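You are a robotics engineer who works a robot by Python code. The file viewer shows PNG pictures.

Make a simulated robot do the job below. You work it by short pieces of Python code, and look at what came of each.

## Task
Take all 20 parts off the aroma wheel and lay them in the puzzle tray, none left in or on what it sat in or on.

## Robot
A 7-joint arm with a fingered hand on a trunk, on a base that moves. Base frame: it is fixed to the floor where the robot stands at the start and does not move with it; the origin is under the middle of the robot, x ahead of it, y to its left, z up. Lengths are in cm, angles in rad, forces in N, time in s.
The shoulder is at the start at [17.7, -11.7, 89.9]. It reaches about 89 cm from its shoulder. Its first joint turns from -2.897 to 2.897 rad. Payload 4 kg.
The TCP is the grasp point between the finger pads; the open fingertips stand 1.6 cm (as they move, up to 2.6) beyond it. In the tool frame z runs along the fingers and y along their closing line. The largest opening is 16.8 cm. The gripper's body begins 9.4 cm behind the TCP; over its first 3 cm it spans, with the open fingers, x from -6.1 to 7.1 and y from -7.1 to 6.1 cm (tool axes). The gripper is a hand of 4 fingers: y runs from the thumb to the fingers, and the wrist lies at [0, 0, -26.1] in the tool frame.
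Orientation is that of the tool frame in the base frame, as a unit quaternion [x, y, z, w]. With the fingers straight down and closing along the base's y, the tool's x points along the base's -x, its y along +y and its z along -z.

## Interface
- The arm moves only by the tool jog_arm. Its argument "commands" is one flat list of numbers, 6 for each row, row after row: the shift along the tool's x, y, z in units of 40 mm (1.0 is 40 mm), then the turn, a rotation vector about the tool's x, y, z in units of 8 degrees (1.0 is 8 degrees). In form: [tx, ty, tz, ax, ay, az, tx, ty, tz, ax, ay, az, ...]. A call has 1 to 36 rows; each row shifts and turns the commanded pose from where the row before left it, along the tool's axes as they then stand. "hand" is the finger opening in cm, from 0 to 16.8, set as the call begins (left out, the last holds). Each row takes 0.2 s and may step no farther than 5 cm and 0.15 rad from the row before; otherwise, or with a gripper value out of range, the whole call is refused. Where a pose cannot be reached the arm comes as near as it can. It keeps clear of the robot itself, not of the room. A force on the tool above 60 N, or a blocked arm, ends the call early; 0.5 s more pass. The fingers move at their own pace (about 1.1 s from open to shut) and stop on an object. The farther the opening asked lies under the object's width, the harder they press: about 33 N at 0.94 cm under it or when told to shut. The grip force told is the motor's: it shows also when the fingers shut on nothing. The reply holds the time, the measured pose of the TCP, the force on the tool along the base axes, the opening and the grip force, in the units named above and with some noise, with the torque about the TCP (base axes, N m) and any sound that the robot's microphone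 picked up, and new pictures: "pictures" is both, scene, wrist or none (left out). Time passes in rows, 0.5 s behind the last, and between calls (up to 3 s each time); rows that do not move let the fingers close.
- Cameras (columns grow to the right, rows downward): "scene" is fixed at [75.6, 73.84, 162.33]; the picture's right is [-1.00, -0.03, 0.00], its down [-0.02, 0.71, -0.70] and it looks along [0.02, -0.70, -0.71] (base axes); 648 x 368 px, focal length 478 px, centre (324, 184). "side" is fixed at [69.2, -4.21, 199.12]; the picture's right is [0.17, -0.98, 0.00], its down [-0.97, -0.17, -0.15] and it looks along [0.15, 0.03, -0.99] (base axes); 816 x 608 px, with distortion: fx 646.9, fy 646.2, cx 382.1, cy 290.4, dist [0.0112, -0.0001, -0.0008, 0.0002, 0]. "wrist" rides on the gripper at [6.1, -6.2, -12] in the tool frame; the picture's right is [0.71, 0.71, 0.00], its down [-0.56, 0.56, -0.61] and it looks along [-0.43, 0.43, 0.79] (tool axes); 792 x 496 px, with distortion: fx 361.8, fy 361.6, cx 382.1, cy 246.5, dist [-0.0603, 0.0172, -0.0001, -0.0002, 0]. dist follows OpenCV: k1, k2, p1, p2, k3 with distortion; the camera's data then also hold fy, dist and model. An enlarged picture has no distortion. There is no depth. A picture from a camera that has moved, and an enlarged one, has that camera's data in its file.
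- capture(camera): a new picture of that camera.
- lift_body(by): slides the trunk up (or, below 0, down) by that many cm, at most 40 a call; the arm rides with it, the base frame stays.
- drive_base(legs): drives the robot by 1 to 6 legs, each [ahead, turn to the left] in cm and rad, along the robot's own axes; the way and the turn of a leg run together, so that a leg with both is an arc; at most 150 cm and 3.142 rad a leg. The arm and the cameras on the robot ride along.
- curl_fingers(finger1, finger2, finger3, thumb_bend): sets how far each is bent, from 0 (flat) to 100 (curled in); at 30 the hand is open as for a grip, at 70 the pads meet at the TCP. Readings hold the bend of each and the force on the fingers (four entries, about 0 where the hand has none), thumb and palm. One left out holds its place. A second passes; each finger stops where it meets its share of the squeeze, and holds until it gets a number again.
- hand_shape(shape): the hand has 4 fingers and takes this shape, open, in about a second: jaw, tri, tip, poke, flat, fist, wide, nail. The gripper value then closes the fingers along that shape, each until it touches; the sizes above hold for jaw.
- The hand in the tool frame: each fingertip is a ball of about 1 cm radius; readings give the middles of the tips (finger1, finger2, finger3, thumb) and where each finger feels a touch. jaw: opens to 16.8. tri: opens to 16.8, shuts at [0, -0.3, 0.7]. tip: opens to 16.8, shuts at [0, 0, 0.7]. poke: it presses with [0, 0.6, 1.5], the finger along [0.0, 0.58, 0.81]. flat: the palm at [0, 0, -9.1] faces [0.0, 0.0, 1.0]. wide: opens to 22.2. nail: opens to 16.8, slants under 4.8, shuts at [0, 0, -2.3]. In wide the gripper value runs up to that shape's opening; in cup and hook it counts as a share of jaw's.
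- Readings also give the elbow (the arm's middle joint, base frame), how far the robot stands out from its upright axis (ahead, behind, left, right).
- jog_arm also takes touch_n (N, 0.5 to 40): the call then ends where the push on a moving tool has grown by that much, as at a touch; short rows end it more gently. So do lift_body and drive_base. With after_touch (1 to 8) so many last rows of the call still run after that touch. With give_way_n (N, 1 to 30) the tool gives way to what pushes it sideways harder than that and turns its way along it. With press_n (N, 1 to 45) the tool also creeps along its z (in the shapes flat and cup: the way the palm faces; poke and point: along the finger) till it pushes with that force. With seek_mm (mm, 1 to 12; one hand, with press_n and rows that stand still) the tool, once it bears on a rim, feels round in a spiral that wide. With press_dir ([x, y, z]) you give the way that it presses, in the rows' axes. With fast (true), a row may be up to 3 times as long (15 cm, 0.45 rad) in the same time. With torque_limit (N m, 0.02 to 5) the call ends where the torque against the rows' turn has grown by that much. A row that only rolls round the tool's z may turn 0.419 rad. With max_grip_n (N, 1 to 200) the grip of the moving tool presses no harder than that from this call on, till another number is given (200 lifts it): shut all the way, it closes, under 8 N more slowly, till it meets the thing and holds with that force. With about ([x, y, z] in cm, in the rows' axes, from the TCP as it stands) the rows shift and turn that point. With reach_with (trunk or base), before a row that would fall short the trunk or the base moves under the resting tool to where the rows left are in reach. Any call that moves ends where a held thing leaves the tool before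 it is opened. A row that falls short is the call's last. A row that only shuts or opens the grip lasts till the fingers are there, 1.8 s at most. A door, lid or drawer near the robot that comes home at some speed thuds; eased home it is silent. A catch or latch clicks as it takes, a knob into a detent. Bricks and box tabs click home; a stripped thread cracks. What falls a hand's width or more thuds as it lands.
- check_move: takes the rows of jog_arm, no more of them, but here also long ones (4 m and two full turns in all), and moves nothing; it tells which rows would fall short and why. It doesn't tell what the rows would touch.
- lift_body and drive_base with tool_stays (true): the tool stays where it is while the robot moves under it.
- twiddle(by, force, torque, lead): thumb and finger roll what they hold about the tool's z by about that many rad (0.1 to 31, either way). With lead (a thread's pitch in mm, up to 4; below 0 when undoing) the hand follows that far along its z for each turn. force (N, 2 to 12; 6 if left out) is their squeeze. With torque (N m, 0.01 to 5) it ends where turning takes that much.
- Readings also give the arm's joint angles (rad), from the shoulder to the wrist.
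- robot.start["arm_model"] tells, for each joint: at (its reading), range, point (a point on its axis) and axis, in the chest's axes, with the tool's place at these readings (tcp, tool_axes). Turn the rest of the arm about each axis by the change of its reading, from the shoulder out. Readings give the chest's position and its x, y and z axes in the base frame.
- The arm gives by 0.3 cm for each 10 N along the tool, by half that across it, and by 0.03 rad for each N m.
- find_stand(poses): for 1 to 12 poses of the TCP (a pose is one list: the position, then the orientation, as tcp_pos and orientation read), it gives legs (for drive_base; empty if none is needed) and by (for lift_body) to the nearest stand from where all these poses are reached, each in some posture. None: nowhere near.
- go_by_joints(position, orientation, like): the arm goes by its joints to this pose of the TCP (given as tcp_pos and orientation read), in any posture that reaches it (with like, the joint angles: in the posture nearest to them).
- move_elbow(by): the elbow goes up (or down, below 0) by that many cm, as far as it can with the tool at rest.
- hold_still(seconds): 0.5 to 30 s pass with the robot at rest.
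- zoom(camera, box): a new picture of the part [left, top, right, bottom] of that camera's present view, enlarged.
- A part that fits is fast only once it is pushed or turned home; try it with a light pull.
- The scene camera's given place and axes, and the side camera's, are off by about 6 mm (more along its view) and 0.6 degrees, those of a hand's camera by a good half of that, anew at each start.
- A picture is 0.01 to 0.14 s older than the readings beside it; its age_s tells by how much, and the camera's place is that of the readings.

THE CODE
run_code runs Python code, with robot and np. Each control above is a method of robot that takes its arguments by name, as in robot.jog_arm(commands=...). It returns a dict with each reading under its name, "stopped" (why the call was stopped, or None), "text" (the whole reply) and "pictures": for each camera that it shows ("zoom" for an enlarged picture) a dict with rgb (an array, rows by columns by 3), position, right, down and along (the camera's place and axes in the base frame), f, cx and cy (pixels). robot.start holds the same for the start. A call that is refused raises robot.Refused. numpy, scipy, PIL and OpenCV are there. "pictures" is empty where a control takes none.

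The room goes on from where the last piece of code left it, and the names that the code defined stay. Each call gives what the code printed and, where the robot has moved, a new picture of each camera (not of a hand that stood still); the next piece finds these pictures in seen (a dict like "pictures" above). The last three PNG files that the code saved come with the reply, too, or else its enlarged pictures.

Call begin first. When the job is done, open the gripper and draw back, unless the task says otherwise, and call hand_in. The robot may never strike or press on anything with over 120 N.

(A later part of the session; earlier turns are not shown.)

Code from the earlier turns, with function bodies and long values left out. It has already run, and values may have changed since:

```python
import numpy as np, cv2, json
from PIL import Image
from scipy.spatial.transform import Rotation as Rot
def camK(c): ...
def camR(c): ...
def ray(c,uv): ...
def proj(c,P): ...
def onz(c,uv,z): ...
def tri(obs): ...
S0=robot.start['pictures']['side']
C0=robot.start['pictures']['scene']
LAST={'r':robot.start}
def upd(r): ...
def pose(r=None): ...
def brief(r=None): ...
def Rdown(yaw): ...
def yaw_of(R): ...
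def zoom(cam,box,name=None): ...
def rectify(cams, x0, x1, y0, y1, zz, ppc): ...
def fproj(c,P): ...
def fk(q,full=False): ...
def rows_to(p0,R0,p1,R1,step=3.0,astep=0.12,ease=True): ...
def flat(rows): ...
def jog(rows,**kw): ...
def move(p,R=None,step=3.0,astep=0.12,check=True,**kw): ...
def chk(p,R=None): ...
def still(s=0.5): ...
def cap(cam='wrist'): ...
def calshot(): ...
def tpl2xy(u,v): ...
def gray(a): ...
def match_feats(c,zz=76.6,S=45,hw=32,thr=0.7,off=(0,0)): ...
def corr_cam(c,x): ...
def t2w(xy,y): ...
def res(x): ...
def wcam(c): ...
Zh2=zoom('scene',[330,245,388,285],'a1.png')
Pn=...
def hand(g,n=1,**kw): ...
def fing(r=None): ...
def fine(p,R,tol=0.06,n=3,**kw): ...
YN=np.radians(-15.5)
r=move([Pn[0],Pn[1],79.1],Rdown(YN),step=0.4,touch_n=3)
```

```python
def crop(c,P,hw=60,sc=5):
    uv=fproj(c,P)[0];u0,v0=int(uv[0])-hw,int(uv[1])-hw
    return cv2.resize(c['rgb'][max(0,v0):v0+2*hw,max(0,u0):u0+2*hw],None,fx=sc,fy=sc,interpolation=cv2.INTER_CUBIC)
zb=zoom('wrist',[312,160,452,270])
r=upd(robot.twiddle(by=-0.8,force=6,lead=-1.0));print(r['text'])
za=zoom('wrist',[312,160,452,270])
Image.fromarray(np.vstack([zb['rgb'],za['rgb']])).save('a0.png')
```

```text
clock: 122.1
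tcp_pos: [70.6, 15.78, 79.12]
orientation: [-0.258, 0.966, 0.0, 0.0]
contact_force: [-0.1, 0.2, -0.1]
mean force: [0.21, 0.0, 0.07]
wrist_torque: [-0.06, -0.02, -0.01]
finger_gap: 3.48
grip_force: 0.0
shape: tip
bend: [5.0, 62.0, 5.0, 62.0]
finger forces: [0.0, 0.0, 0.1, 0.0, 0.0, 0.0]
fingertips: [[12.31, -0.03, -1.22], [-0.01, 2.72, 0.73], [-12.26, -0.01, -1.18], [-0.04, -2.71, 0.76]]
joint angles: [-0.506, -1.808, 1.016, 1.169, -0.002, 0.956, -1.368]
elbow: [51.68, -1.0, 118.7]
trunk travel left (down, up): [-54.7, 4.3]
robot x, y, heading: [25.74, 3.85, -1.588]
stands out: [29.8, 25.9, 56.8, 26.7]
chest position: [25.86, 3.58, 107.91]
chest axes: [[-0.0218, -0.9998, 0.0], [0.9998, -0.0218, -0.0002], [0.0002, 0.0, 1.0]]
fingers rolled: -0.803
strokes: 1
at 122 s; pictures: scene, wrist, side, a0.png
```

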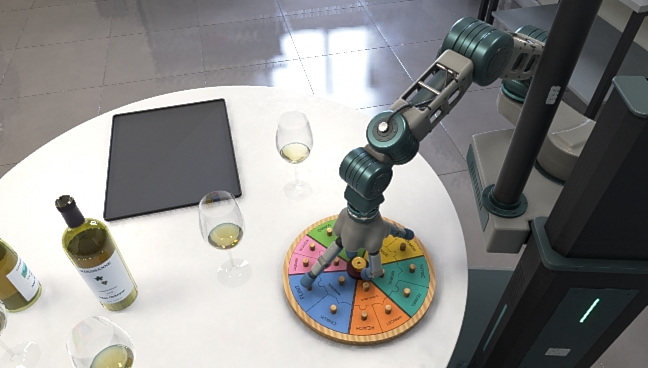

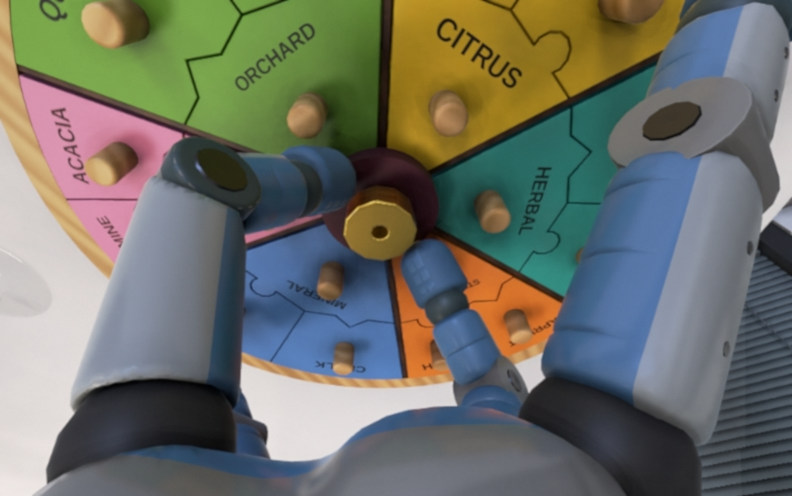

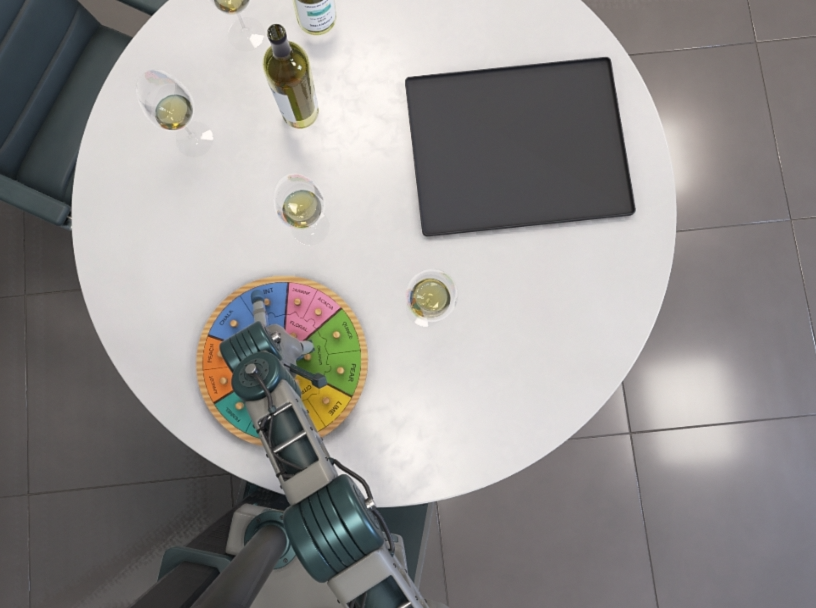

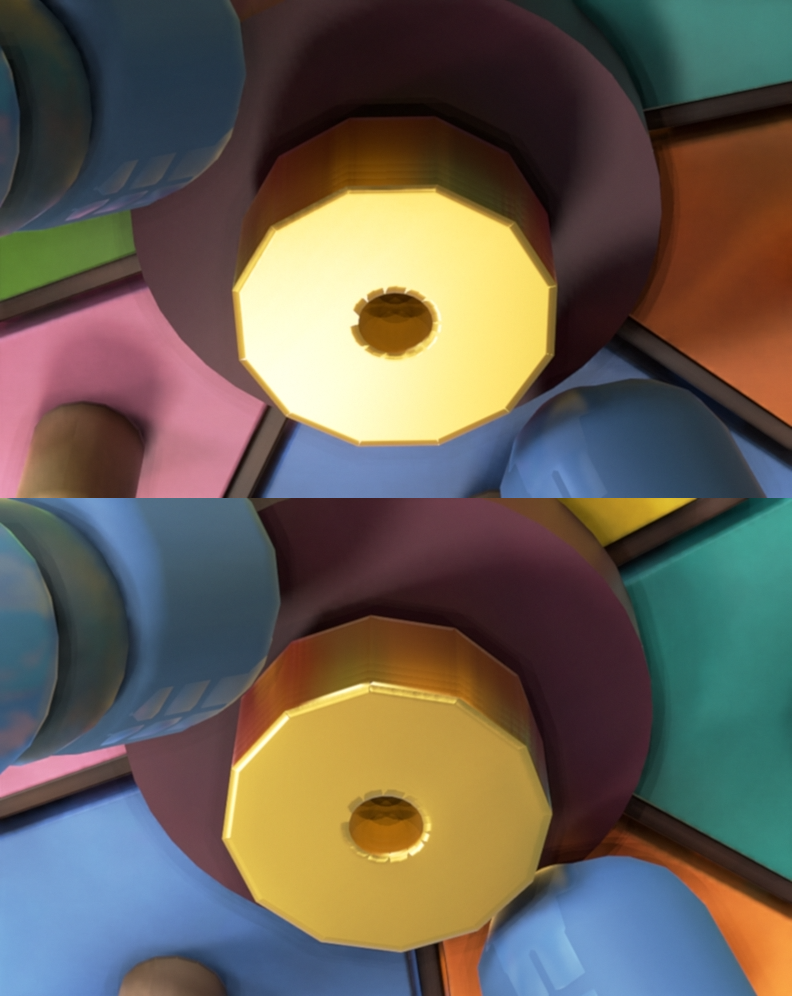

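```python
def nut_h():
    c=wcam(cap()[0]); 
    best=None
    uv=fproj(c,[Pn[0],Pn[1],pose()[0][2]+0.2])[0];g=c['rgb'].astype(float).sum(2)
    for it in range(3):
        u0,v0=int(round(uv[0])),int(round(uv[1]));w=g[v0-16:v0+17,u0-16:u0+17]
        m=np.clip(np.median(w)*0.8-w,0,None);yy,xx=np.mgrid[-16:17,-16:17];m=np.minimum(m,m.max()*0.3)
        uv=(u0+(m*xx).sum()/m.sum(),v0+(m*yy).sum()/m.sum())
    o,v=ray(c,uv);t=((Pn[:2]-o[:2])@v[:2])/(v[:2]@v[:2]);return o+t*v
print(nut_h())
r=upd(robot.twiddle(by=-6.3,force=6,lead=-1.0));print(r['text'])
print(nut_h())
za=zoom('wrist',[312,160,452,270],'a0.png')
```

```text
[70.686 15.735 79.217]
clock: 154.7
tcp_pos: [70.75, 15.89, 79.08]
orientation: [-0.27, 0.963, 0.002, -0.003]
contact_force: [-0.3, -0.1, -0.4]
mean force: [-0.33, -0.4, -0.56]
wrist_torque: [-0.01, -0.03, 0.0]
finger_gap: 3.49
grip_force: 0.1
shape: tip
bend: [5.0, 62.0, 5.0, 62.0]
finger forces: [0.1, 0.0, 0.1, 0.1, 0.1, 0.0]
fingertips: [[12.44, 0.01, -1.23], [-0.01, 2.72, 0.73], [-12.26, -0.01, -1.18], [-0.04, -2.71, 0.76]]
joint angles: [-0.752, -1.571, 0.874, 1.445, -0.007, 0.827, -1.381]
elbow: [53.42, 0.32, 122.01]
trunk travel left (down, up): [-56.4, 2.6]
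robot x, y, heading: [25.74, 3.85, -1.588]
stands out: [27.5, 25.9, 56.7, 26.7]
chest position: [25.86, 3.58, 107.91]
chest axes: [[-0.0218, -0.9998, 0.0001], [0.9998, -0.0218, -0.0002], [0.0002, 0.0, 1.0]]
fingers rolled: -6.301
strokes: 3
[70.675 15.739 79.285]
at 155 s; pictures: scene, wrist, side, a0.png
```

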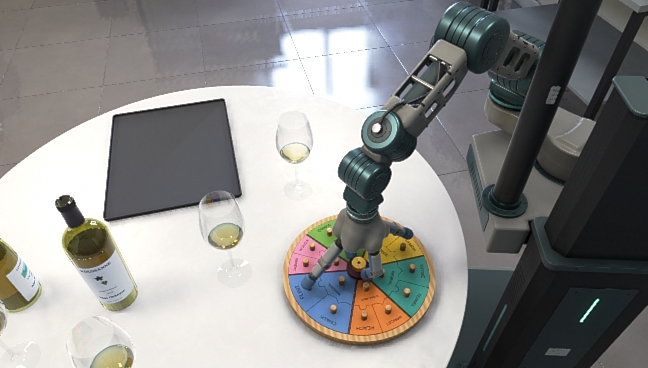

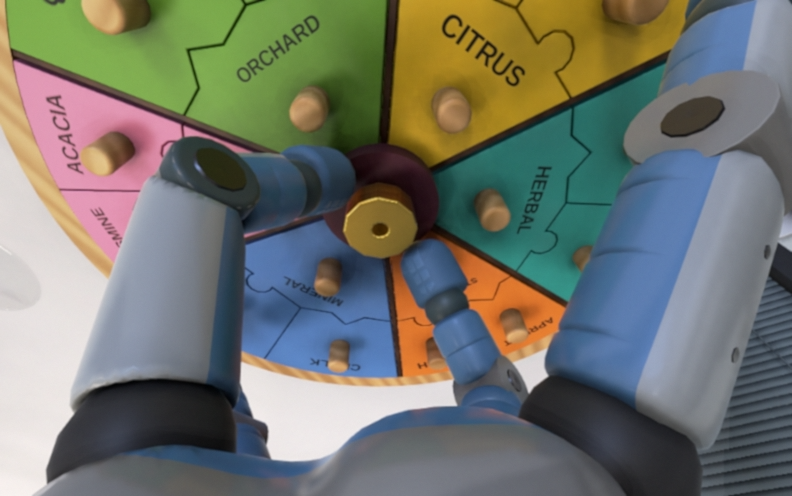

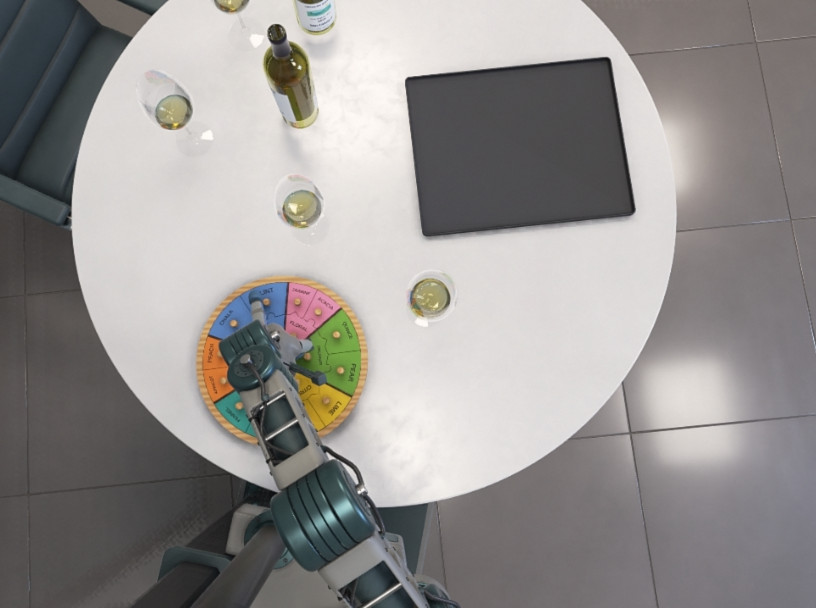

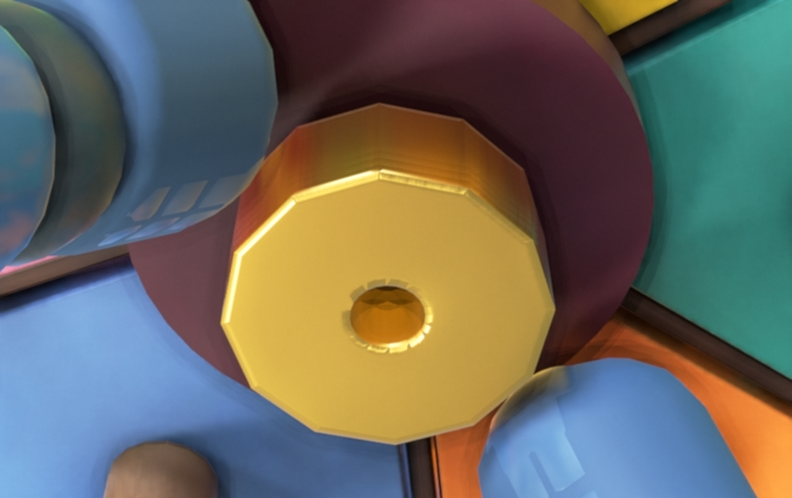

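```python
zA=zoom('scene',[330,245,388,285])
fine(np.array([Pn[0],Pn[1],79.2]),pose()[1]);
r=upd(robot.twiddle(by=-13.5,force=6,lead=-1.0));print(r['text'])
print(nut_h())
zB=zoom('scene',[330,245,388,285])
Image.fromarray(np.vstack([Zh2['rgb'],zA['rgb'],zB['rgb']])).save('a1.png')
za=zoom('wrist',[312,160,452,270],'a0.png')
```

```text
clock: 215.1
tcp_pos: [70.87, 15.78, 79.27]
orientation: [-0.678, 0.735, 0.0, -0.01]
contact_force: [0.5, 0.0, -1.1]
mean force: [-0.44, -0.01, 0.08]
wrist_torque: [-0.03, 0.02, 0.01]
finger_gap: 3.67
grip_force: 0.0
shape: tip
bend: [4.0, 61.0, 5.0, 61.0]
finger forces: [0.1, 0.0, 0.0, 0.0, 0.0, 0.1]
fingertips: [[12.39, -0.05, -1.3], [-0.01, 2.72, 0.73], [-12.32, -0.03, -1.18], [0.03, -2.76, 0.55]]
joint angles: [-0.963, -1.353, 0.775, 1.632, -0.002, 0.754, -2.339]
elbow: [54.68, 1.67, 124.2]
trunk travel left (down, up): [-56.4, 2.6]
robot x, y, heading: [25.74, 3.85, -1.588]
stands out: [25.7, 27.0, 53.0, 26.7]
chest position: [25.86, 3.58, 107.91]
chest axes: [[-0.0218, -0.9998, 0.0001], [0.9998, -0.0218, -0.0002], [0.0002, 0.0, 1.0]]
fingers rolled: -13.509
strokes: 5
[70.636 15.74  79.513]
at 215 s; pictures: scene, wrist, side, a1.png, a0.png
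```

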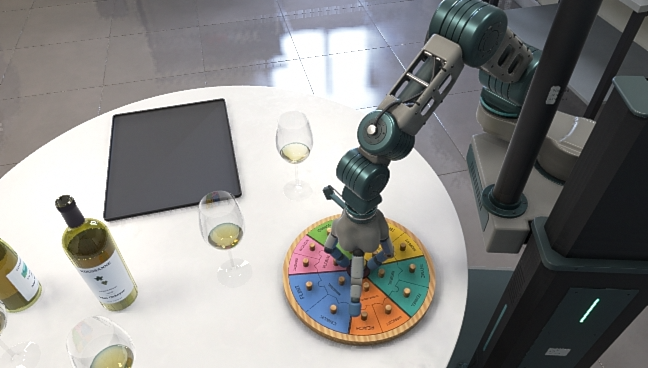

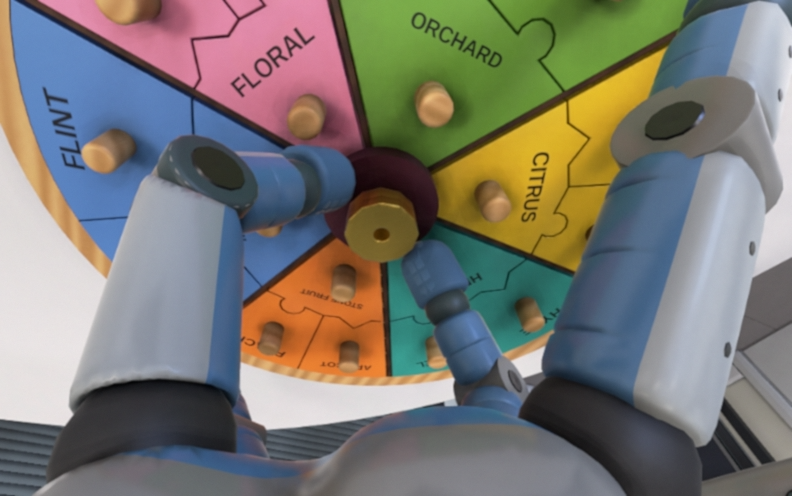

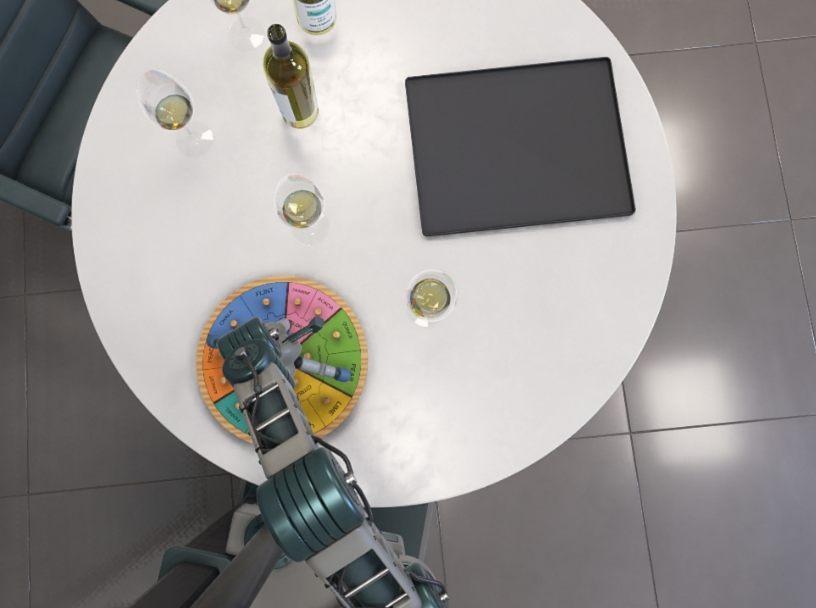

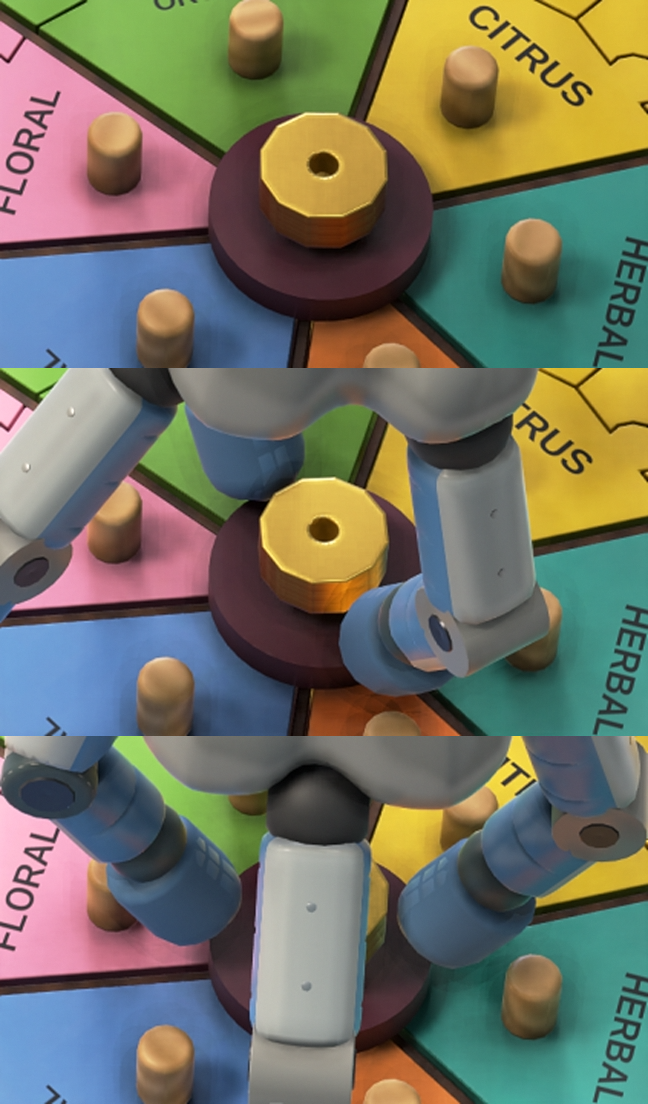

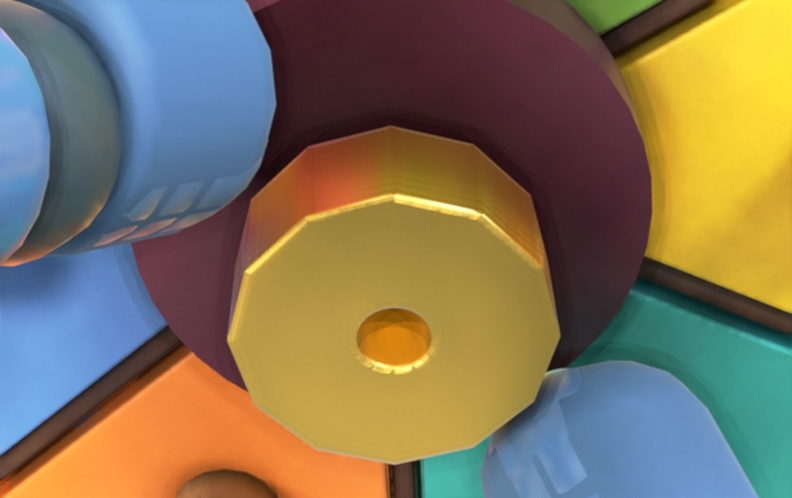

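```python
fine(np.array([Pn[0],Pn[1],79.4]),Rdown(yaw_of(pose()[1])));brief()
r=upd(robot.twiddle(by=-17.5,force=6,lead=-1.0));print(r['text'])
print(nut_h())
zB=zoom('scene',[330,245,388,285],'a1.png')
```

```text
t 217.0 tcp [70.67 15.7  79.4 ] yaw 85.1 tilt 0.5 F [0.3, 0.4, 0.0] gap 3.72 grip 0.1 stop None
clock: 246.9
tcp_pos: [70.73, 15.84, 80.03]
orientation: [0.74, -0.672, 0.0, 0.004]
contact_force: [0.3, 0.2, -0.8]
wrist_torque: [0.0, 0.0, 0.01]
finger_gap: 2.24
grip_force: 5.7
shape: tip
bend: [27.0, 64.0, 27.0, 65.0]
finger forces: [0.1, 6.5, 0.0, 0.0, 6.5, 0.1]
fingertips: [[9.76, -0.06, 0.49], [0.03, 2.19, 0.67], [-9.81, -0.01, 0.45], [-0.08, -2.12, 0.68]]
touch: [-, [0.11, 1.4, 0.71], -, [-0.15, -1.36, 0.71]]
joint angles: [-0.991, -1.325, 0.738, 1.677, 0.002, 0.733, -2.515]
elbow: [54.49, 1.55, 125.0]
trunk travel left (down, up): [-56.4, 2.6]
robot x, y, heading: [25.74, 3.85, -1.588]
stands out: [25.7, 25.9, 53.8, 26.7]
chest position: [25.86, 3.58, 107.91]
chest axes: [[-0.0218, -0.9998, 0.0001], [0.9998, -0.0218, -0.0003], [0.0003, 0.0001, 1.0]]
fingers rolled: -6.458
strokes: 3
stopped: it has come off its thread and is still held
[70.691 15.805 79.991]
at 247 s; pictures: scene, wrist, side, a1.png
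```

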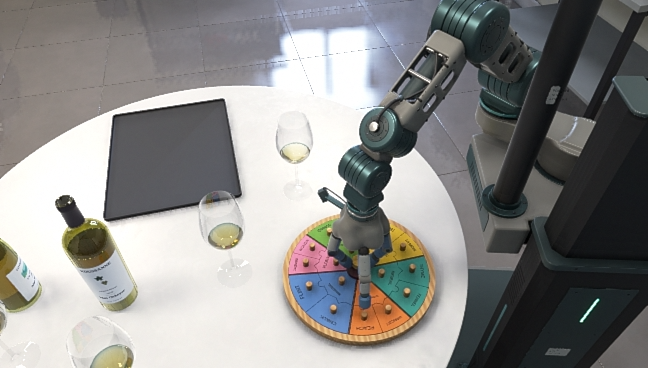

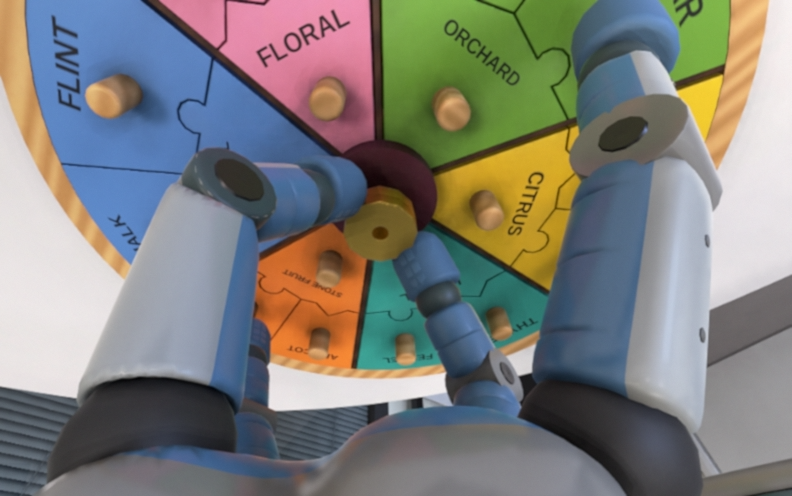

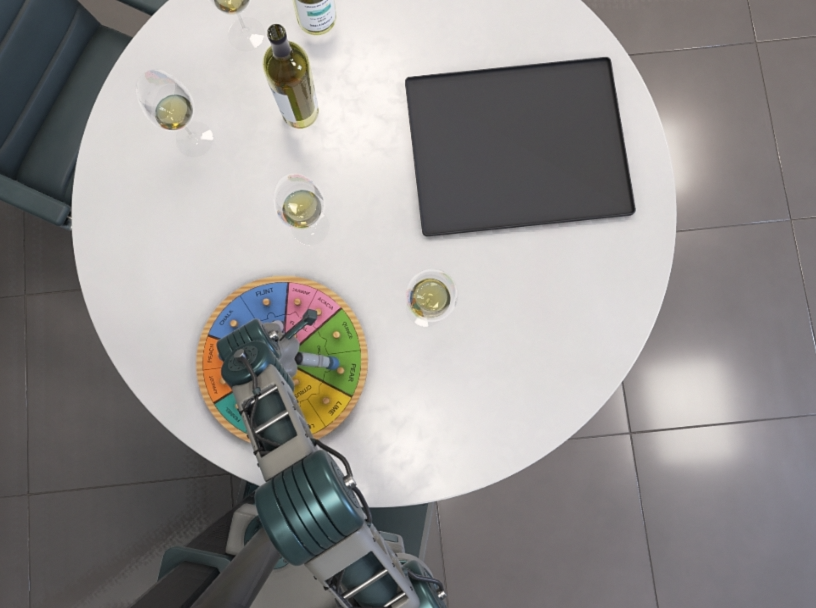

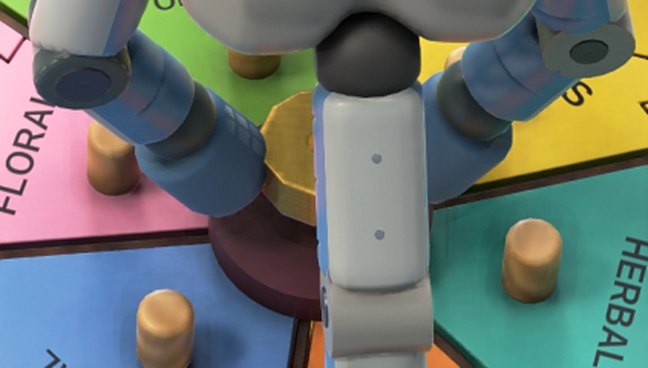

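```python
p,R=pose()
r=move(p+[0,0,2.0],R,step=0.3,touch_n=4);brief();fing()
r=move(p+[0,0,10],R,step=1.5);brief();fing()
zB=zoom('scene',[330,245,388,285],'a1.png')
za=zoom('wrist',[292,100,472,290],'a0.png')
```

```text
t 249.0 tcp [70.91 15.75 81.96] yaw 95.5 tilt 0.5 F [-0.1, 1.3, 0.0] gap 2.34 grip 32.8 stop None
tip gap 2.34 grip 32.8 bend [27.0, 65.0, 26.0, 64.0] ff [0.0, 32.9, 0.0, 0.1, 32.9, 0.0] tips [[9.75, -0.04, 0.43], [0.03, 2.19, 0.67], [-9.81, -0.01, 0.45], [0.01, -1.87, 0.52]]
t 250.9 tcp [70.52 15.89 89.9 ] yaw 95.5 tilt 0.5 F [0.5, 0.3, 0.2] gap 2.34 grip 32.4 stop None
tip gap 2.34 grip 32.4 bend [27.0, 65.0, 27.0, 64.0] ff [0.0, 32.6, 0.0, 0.0, 32.5, 0.1] tips [[9.75, -0.05, 0.43], [0.03, 2.19, 0.67], [-9.73, -0.05, 0.52], [0.01, -1.87, 0.52]]
at 251 s; pictures: scene, wrist, side, a1.png, a0.png
```

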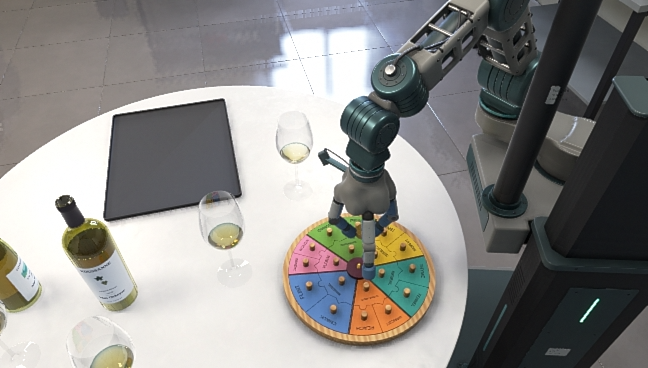

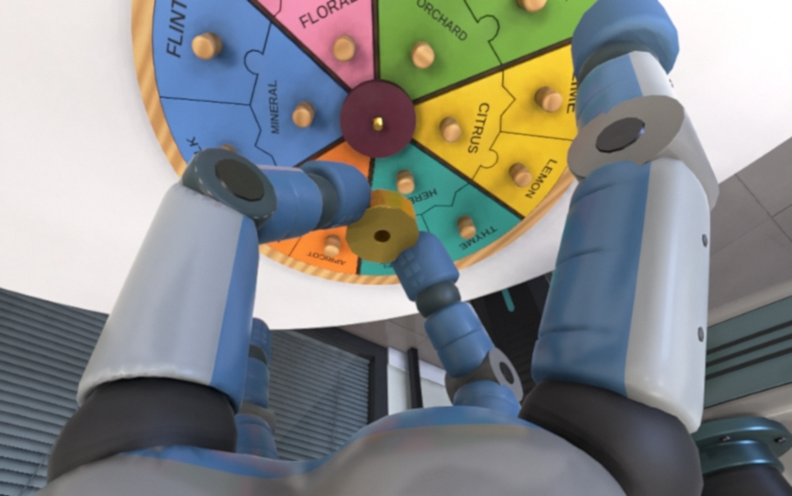

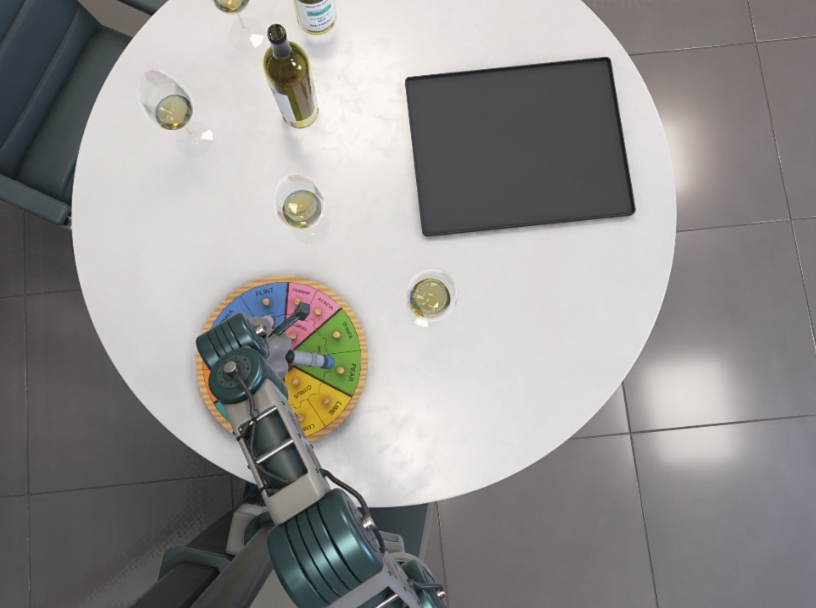

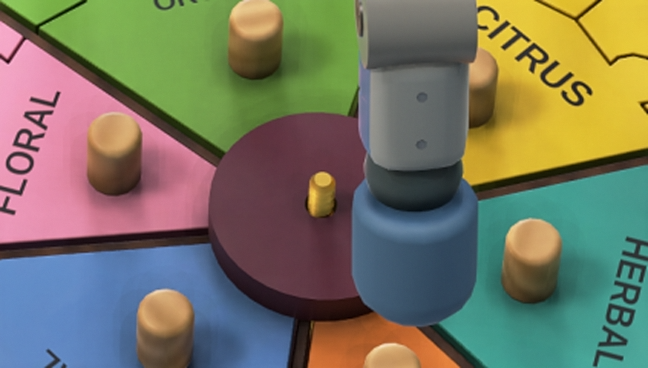

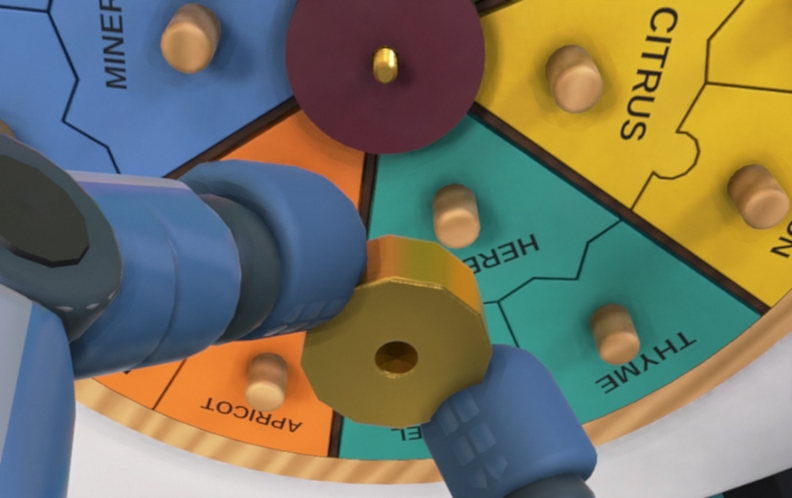

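```python
TC=np.array([106.5,4.2]);RB=81.0
def wrap(a): return (a+np.pi)%(2*np.pi)-np.pi
def base(r=None):
    r=r or LAST['r'];ax=np.array(r['chest axes']);c=r['chest position']
    return np.array([c[0],c[1]]),np.arctan2(ax[0][1],ax[0][0])
def base2():
    b=LAST['r']['robot x, y, heading'];return np.array(b[:2]),b[2]
def polar():
    P,h=base2();d=P-TC;ph=np.arctan2(d[1],d[0])%(2*np.pi)
    return np.degrees(ph),np.linalg.norm(d),np.degrees(wrap(h-ph-np.pi/2))
def arc_to(phi,R=None,verbose=True):
    R=R or RB;ph=np.radians(phi)
    P1=TC+R*np.array([np.cos(ph),np.sin(ph)]);h1=ph+np.pi/2
    P0,h0=base2();d=P1-P0;L=np.linalg.norm(d);c=np.arctan2(d[1],d[0]);sg=1
    if np.cos(c-h0)<0: c+=np.pi;sg=-1
    half=wrap(h1-c);hs=c-half;t0=wrap(hs-h0)
    legs=[]
    if abs(t0)>0.03: legs.append([0.,float(t0)])
    else: half=wrap(c-h0)
    s=L*half/np.sin(half) if abs(half)>1e-4 else L
    legs.append([float(sg*s),float(2*half)])
    r=upd(robot.drive_base(legs=legs))
    if verbose: print('legs',np.round(legs,3).tolist(),'->',np.round(polar(),1),'t',r['clock'],r['stopped'])
    return r
def chest2w(x,y,z):
    P,h=base();return np.array([P[0]+x*np.cos(h)-y*np.sin(h),P[1]+x*np.sin(h)+y*np.cos(h),z])
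print(polar(),LAST['r']['chest axes'])
p,R=pose()
move([p[0]-1,p[1]-2,104],Rdown(np.radians(45)),step=2.5);brief();fing()
move(chest2w(6,42,104),Rdown(0),step=2.5);brief();fing();print(LAST['r']['joint angles'],LAST['r']['elbow'],LAST['r']['chest position'])
r=arc_to(215);brief();fing()
```

```text
(np.float64(180.24830853494427), np.float64(80.76075841644877), np.float64(-1.2340064017190053)) [[-0.0218, -0.9998, 0.0], [0.9998, -0.0218, -0.0002], [0.0002, 0.0, 1.0]]
t 253.4 tcp [ 69.47  13.91 104.05] yaw 44.8 tilt 0.2 F [0.3, -0.7, -0.5] gap 2.3 grip 32.4 stop None
tip gap 2.3 grip 32.4 bend [27.0, 65.0, 27.0, 64.0] ff [0.1, 32.0, 0.0, 0.0, 31.9, 0.1] tips [[9.75, -0.05, 0.43], [0.0, 2.03, 0.76], [-9.73, -0.05, 0.52], [-0.05, -1.92, 0.62]]
t 255.5 tcp [ 67.85  -3.14 104.16] yaw 0.5 tilt 0.1 F [0.2, 0.1, -0.9] gap 2.34 grip 33.1 stop None
tip gap 2.34 grip 33.1 bend [27.0, 65.0, 27.0, 64.0] ff [0.0, 32.4, 0.0, 0.0, 32.5, 0.1] tips [[9.74, 0.05, 0.55], [-0.01, 1.94, 0.66], [-9.73, -0.05, 0.52], [0.06, -2.01, 0.56]]
[-0.754, -1.196, 0.038, 1.791, 0.002, 1.311, -1.223] [41.14, -13.3, 134.1] [25.87, 3.58, 107.91]
legs [[49.143, 0.64]] -> [214.9  81.6   0.5] t 258.5 None
t 258.5 tcp [ 77.93 -22.96 104.09] yaw 37.1 tilt 0.1 F [0.3, -0.3, -0.5] gap 2.34 grip 32.6 stop None
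tip gap 2.34 grip 32.6 bend [27.0, 65.0, 27.0, 64.0] ff [0.1, 32.5, 0.0, 0.0, 32.5, 0.0] tips [[9.74, 0.05, 0.55], [-0.01, 1.94, 0.66], [-9.73, -0.05, 0.52], [0.06, -2.01, 0.56]]
at 259 s; pictures: scene, wrist, side
```

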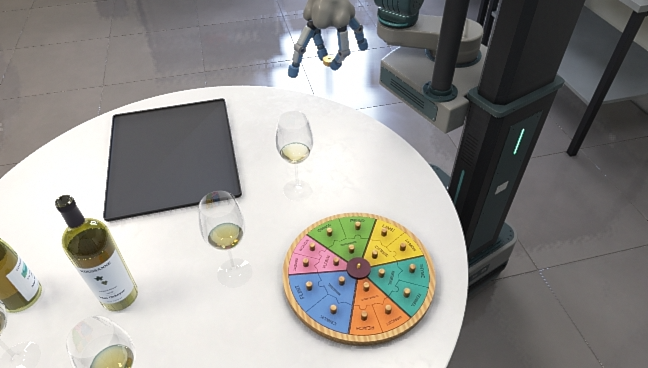

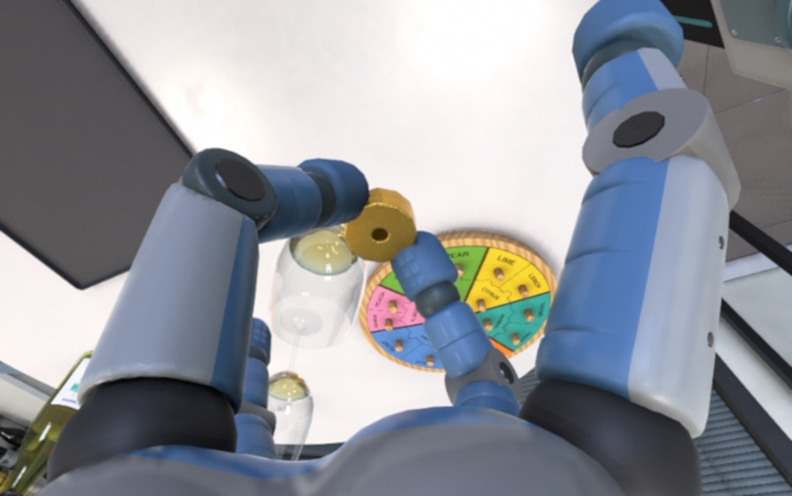

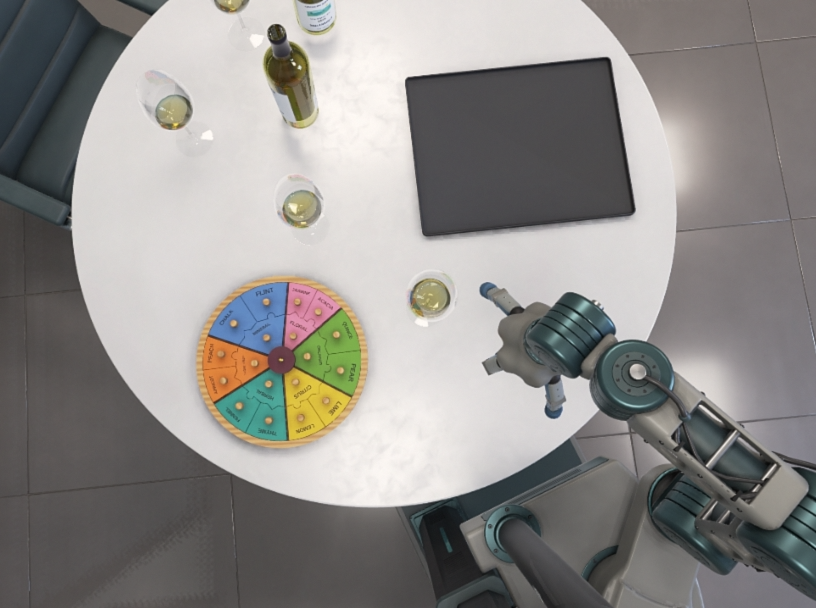

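```python
r=arc_to(250);brief();fing()
TRC=[wcam(cap()[0])]
r=arc_to(284);brief();fing()
TRC.append(wcam(cap()[0]))
print(r['text'])
```

```text
legs [[49.887, 0.619]] -> [250.6  81.2   0.1] t 261.4 None
t 261.4 tcp [ 99.11 -34.3  104.24] yaw 72.4 tilt 0.2 F [0.0, -0.5, -0.1] gap 2.34 grip 33.2 stop None
tip gap 2.34 grip 33.2 bend [27.0, 65.0, 27.0, 64.0] ff [0.1, 32.5, 0.0, 0.1, 32.5, 0.0] tips [[9.74, 0.05, 0.55], [-0.01, 1.94, 0.66], [-9.73, -0.05, 0.52], [0.06, -2.01, 0.56]]
legs [[47.278, 0.589]] -> [283.8  80.9  -0.6] t 264.3 None
t 264.3 tcp [121.77 -32.16 104.14] yaw 105.0 tilt 0.1 F [-0.5, 0.2, -0.2] gap 2.34 grip 33.1 stop None
tip gap 2.34 grip 33.1 bend [27.0, 65.0, 27.0, 64.0] ff [0.0, 32.5, 0.0, 0.0, 32.4, 0.0] tips [[9.74, 0.05, 0.55], [-0.01, 1.94, 0.66], [-9.73, -0.05, 0.52], [0.06, -2.01, 0.56]]
clock: 264.3
tcp_pos: [121.77, -32.16, 104.14]
orientation: [0.793, -0.609, 0.0, -0.001]
contact_force: [-0.5, 0.2, -0.2]
wrist_torque: [0.04, -0.04, -0.02]
finger_gap: 2.34
grip_force: 33.1
shape: tip
bend: [27.0, 65.0, 27.0, 64.0]
finger forces: [0.0, 32.5, 0.0, 0.0, 32.4, 0.0]
fingertips: [[9.74, 0.05, 0.55], [-0.01, 1.94, 0.66], [-9.73, -0.05, 0.52], [0.06, -2.01, 0.56]]
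touch: [-, [0.02, 1.37, 0.55], -, [-0.02, -1.42, 0.64]]
joint angles: [-0.756, -1.196, 0.04, 1.791, 0.005, 1.311, -1.227]
elbow: [138.18, -55.5, 134.21]
trunk travel left (down, up): [-56.4, 2.6]
robot x, y, heading: [125.85, -74.38, 0.231]
stands out: [26.0, 26.1, 53.3, 26.7]
chest position: [125.72, -74.68, 108.02]
chest axes: [[0.9733, 0.2293, 0.0003], [-0.2293, 0.9733, -0.0002], [-0.0003, 0.0001, 1.0]]
at 264 s; pictures: scene, wrist, side
```

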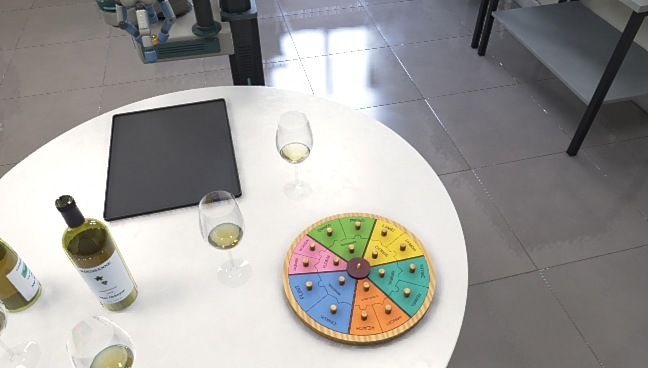

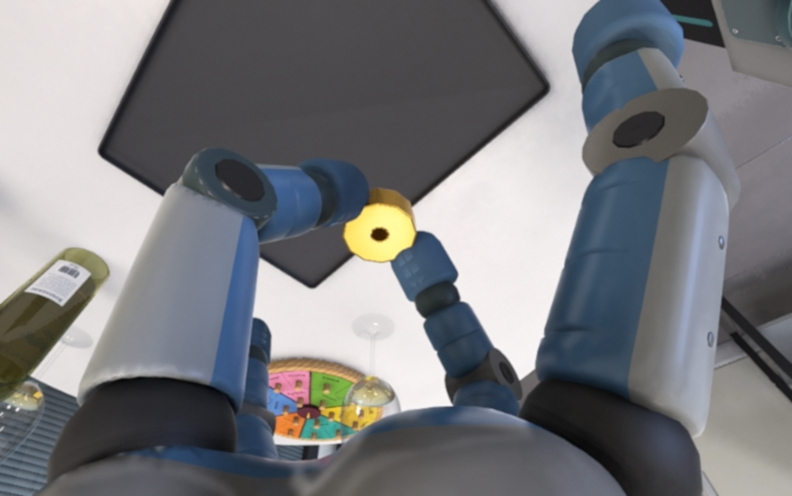

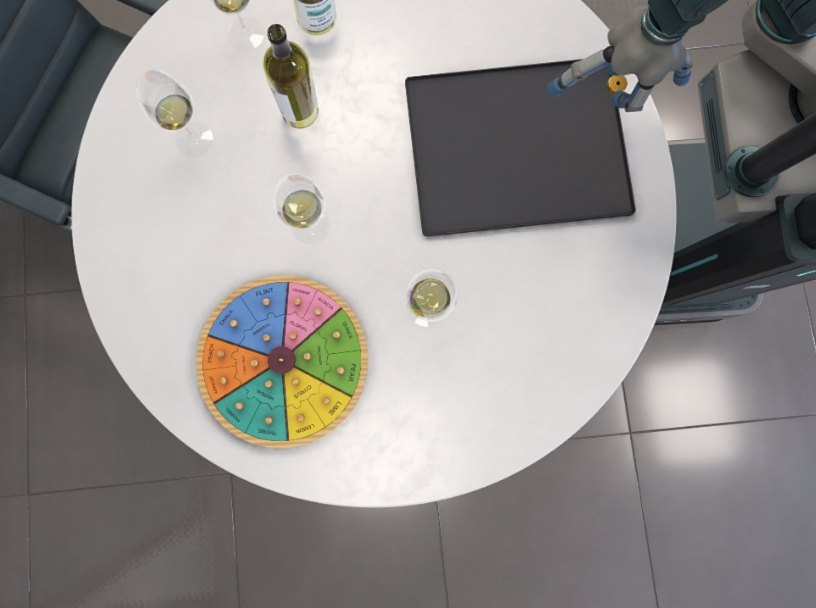

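```python
D0=np.array([98.7,-6.6]);U0=np.array([0.963,0.269]);V0=np.array([0.269,-0.963])
def tray0(u,v,z): return np.r_[D0+u*U0+v*V0,z]
YT=np.radians(105)
for u,v in [(4,4),(16,4),(29,4),(4,37),(29,37),(16,37)]:
    print(u,v,tray0(u,v,0)[:2],chk(tray0(u,v,77),Rdown(YT)).split('\n')[0])
NUTOBS=[]
def nutshot():
    r=still(0.5);p,R=pose()
    P=p+R@np.array([0,0,0.15]);out={'p':p,'R':R,'w':wcam(cap()[0])}
    for cam,c0 in (('side',S0),('scene',C0)):
        uv=fproj(c0,P)[0];h=40 if cam=='side' else 30
        out[cam]=zoom(cam,[uv[0]-h*1.4,max(0,uv[1]-h),uv[0]+h*1.4,uv[1]+h])
    NUTOBS.append(out)
move(tray0(22,30,95),Rdown(YT),step=2.5)
for u,v in [(26,33),(8,33),(10,14),(25,12)]:
    move(tray0(u,v,82),Rdown(YT),step=2.5);brief();nutshot()
Image.fromarray(np.vstack([np.hstack([cv2.resize(o['side']['rgb'],(408,303)) for o in NUTOBS]),np.hstack([cv2.resize(o['scene']['rgb'],(408,232)) for o in NUTOBS])])).save('a0.png')
```

```text
4 4 [103.628  -9.376] every row is in reach
16 4 [115.184  -6.148] every row is in reach
29 4 [127.703  -2.651] every row is in reach
4 37 [112.505 -41.155] every row is in reach
29 37 [136.58 -34.43] every row is in reach
16 37 [124.061 -37.927] every row is in reach
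t 268.1 tcp [132.46 -31.53  82.19] yaw 105.0 tilt 0.1 F [-0.2, 0.4, -1.5] gap 2.35 grip 33.6 stop None
t 271.0 tcp [115.5  -36.29  81.86] yaw 105.0 tilt 0.2 F [0.2, -0.5, -1.6] gap 2.35 grip 32.8 stop None
t 273.8 tcp [112.01 -17.41  81.96] yaw 105.0 tilt 0.3 F [-0.2, -0.6, 0.1] gap 2.35 grip 33.2 stop None
t 276.5 tcp [126.1  -11.21  81.86] yaw 105.4 tilt 0.2 F [-1.2, 0.6, -1.1] gap 2.35 grip 33.4 stop None
at 277 s; pictures: scene, wrist, side, a0.png
```

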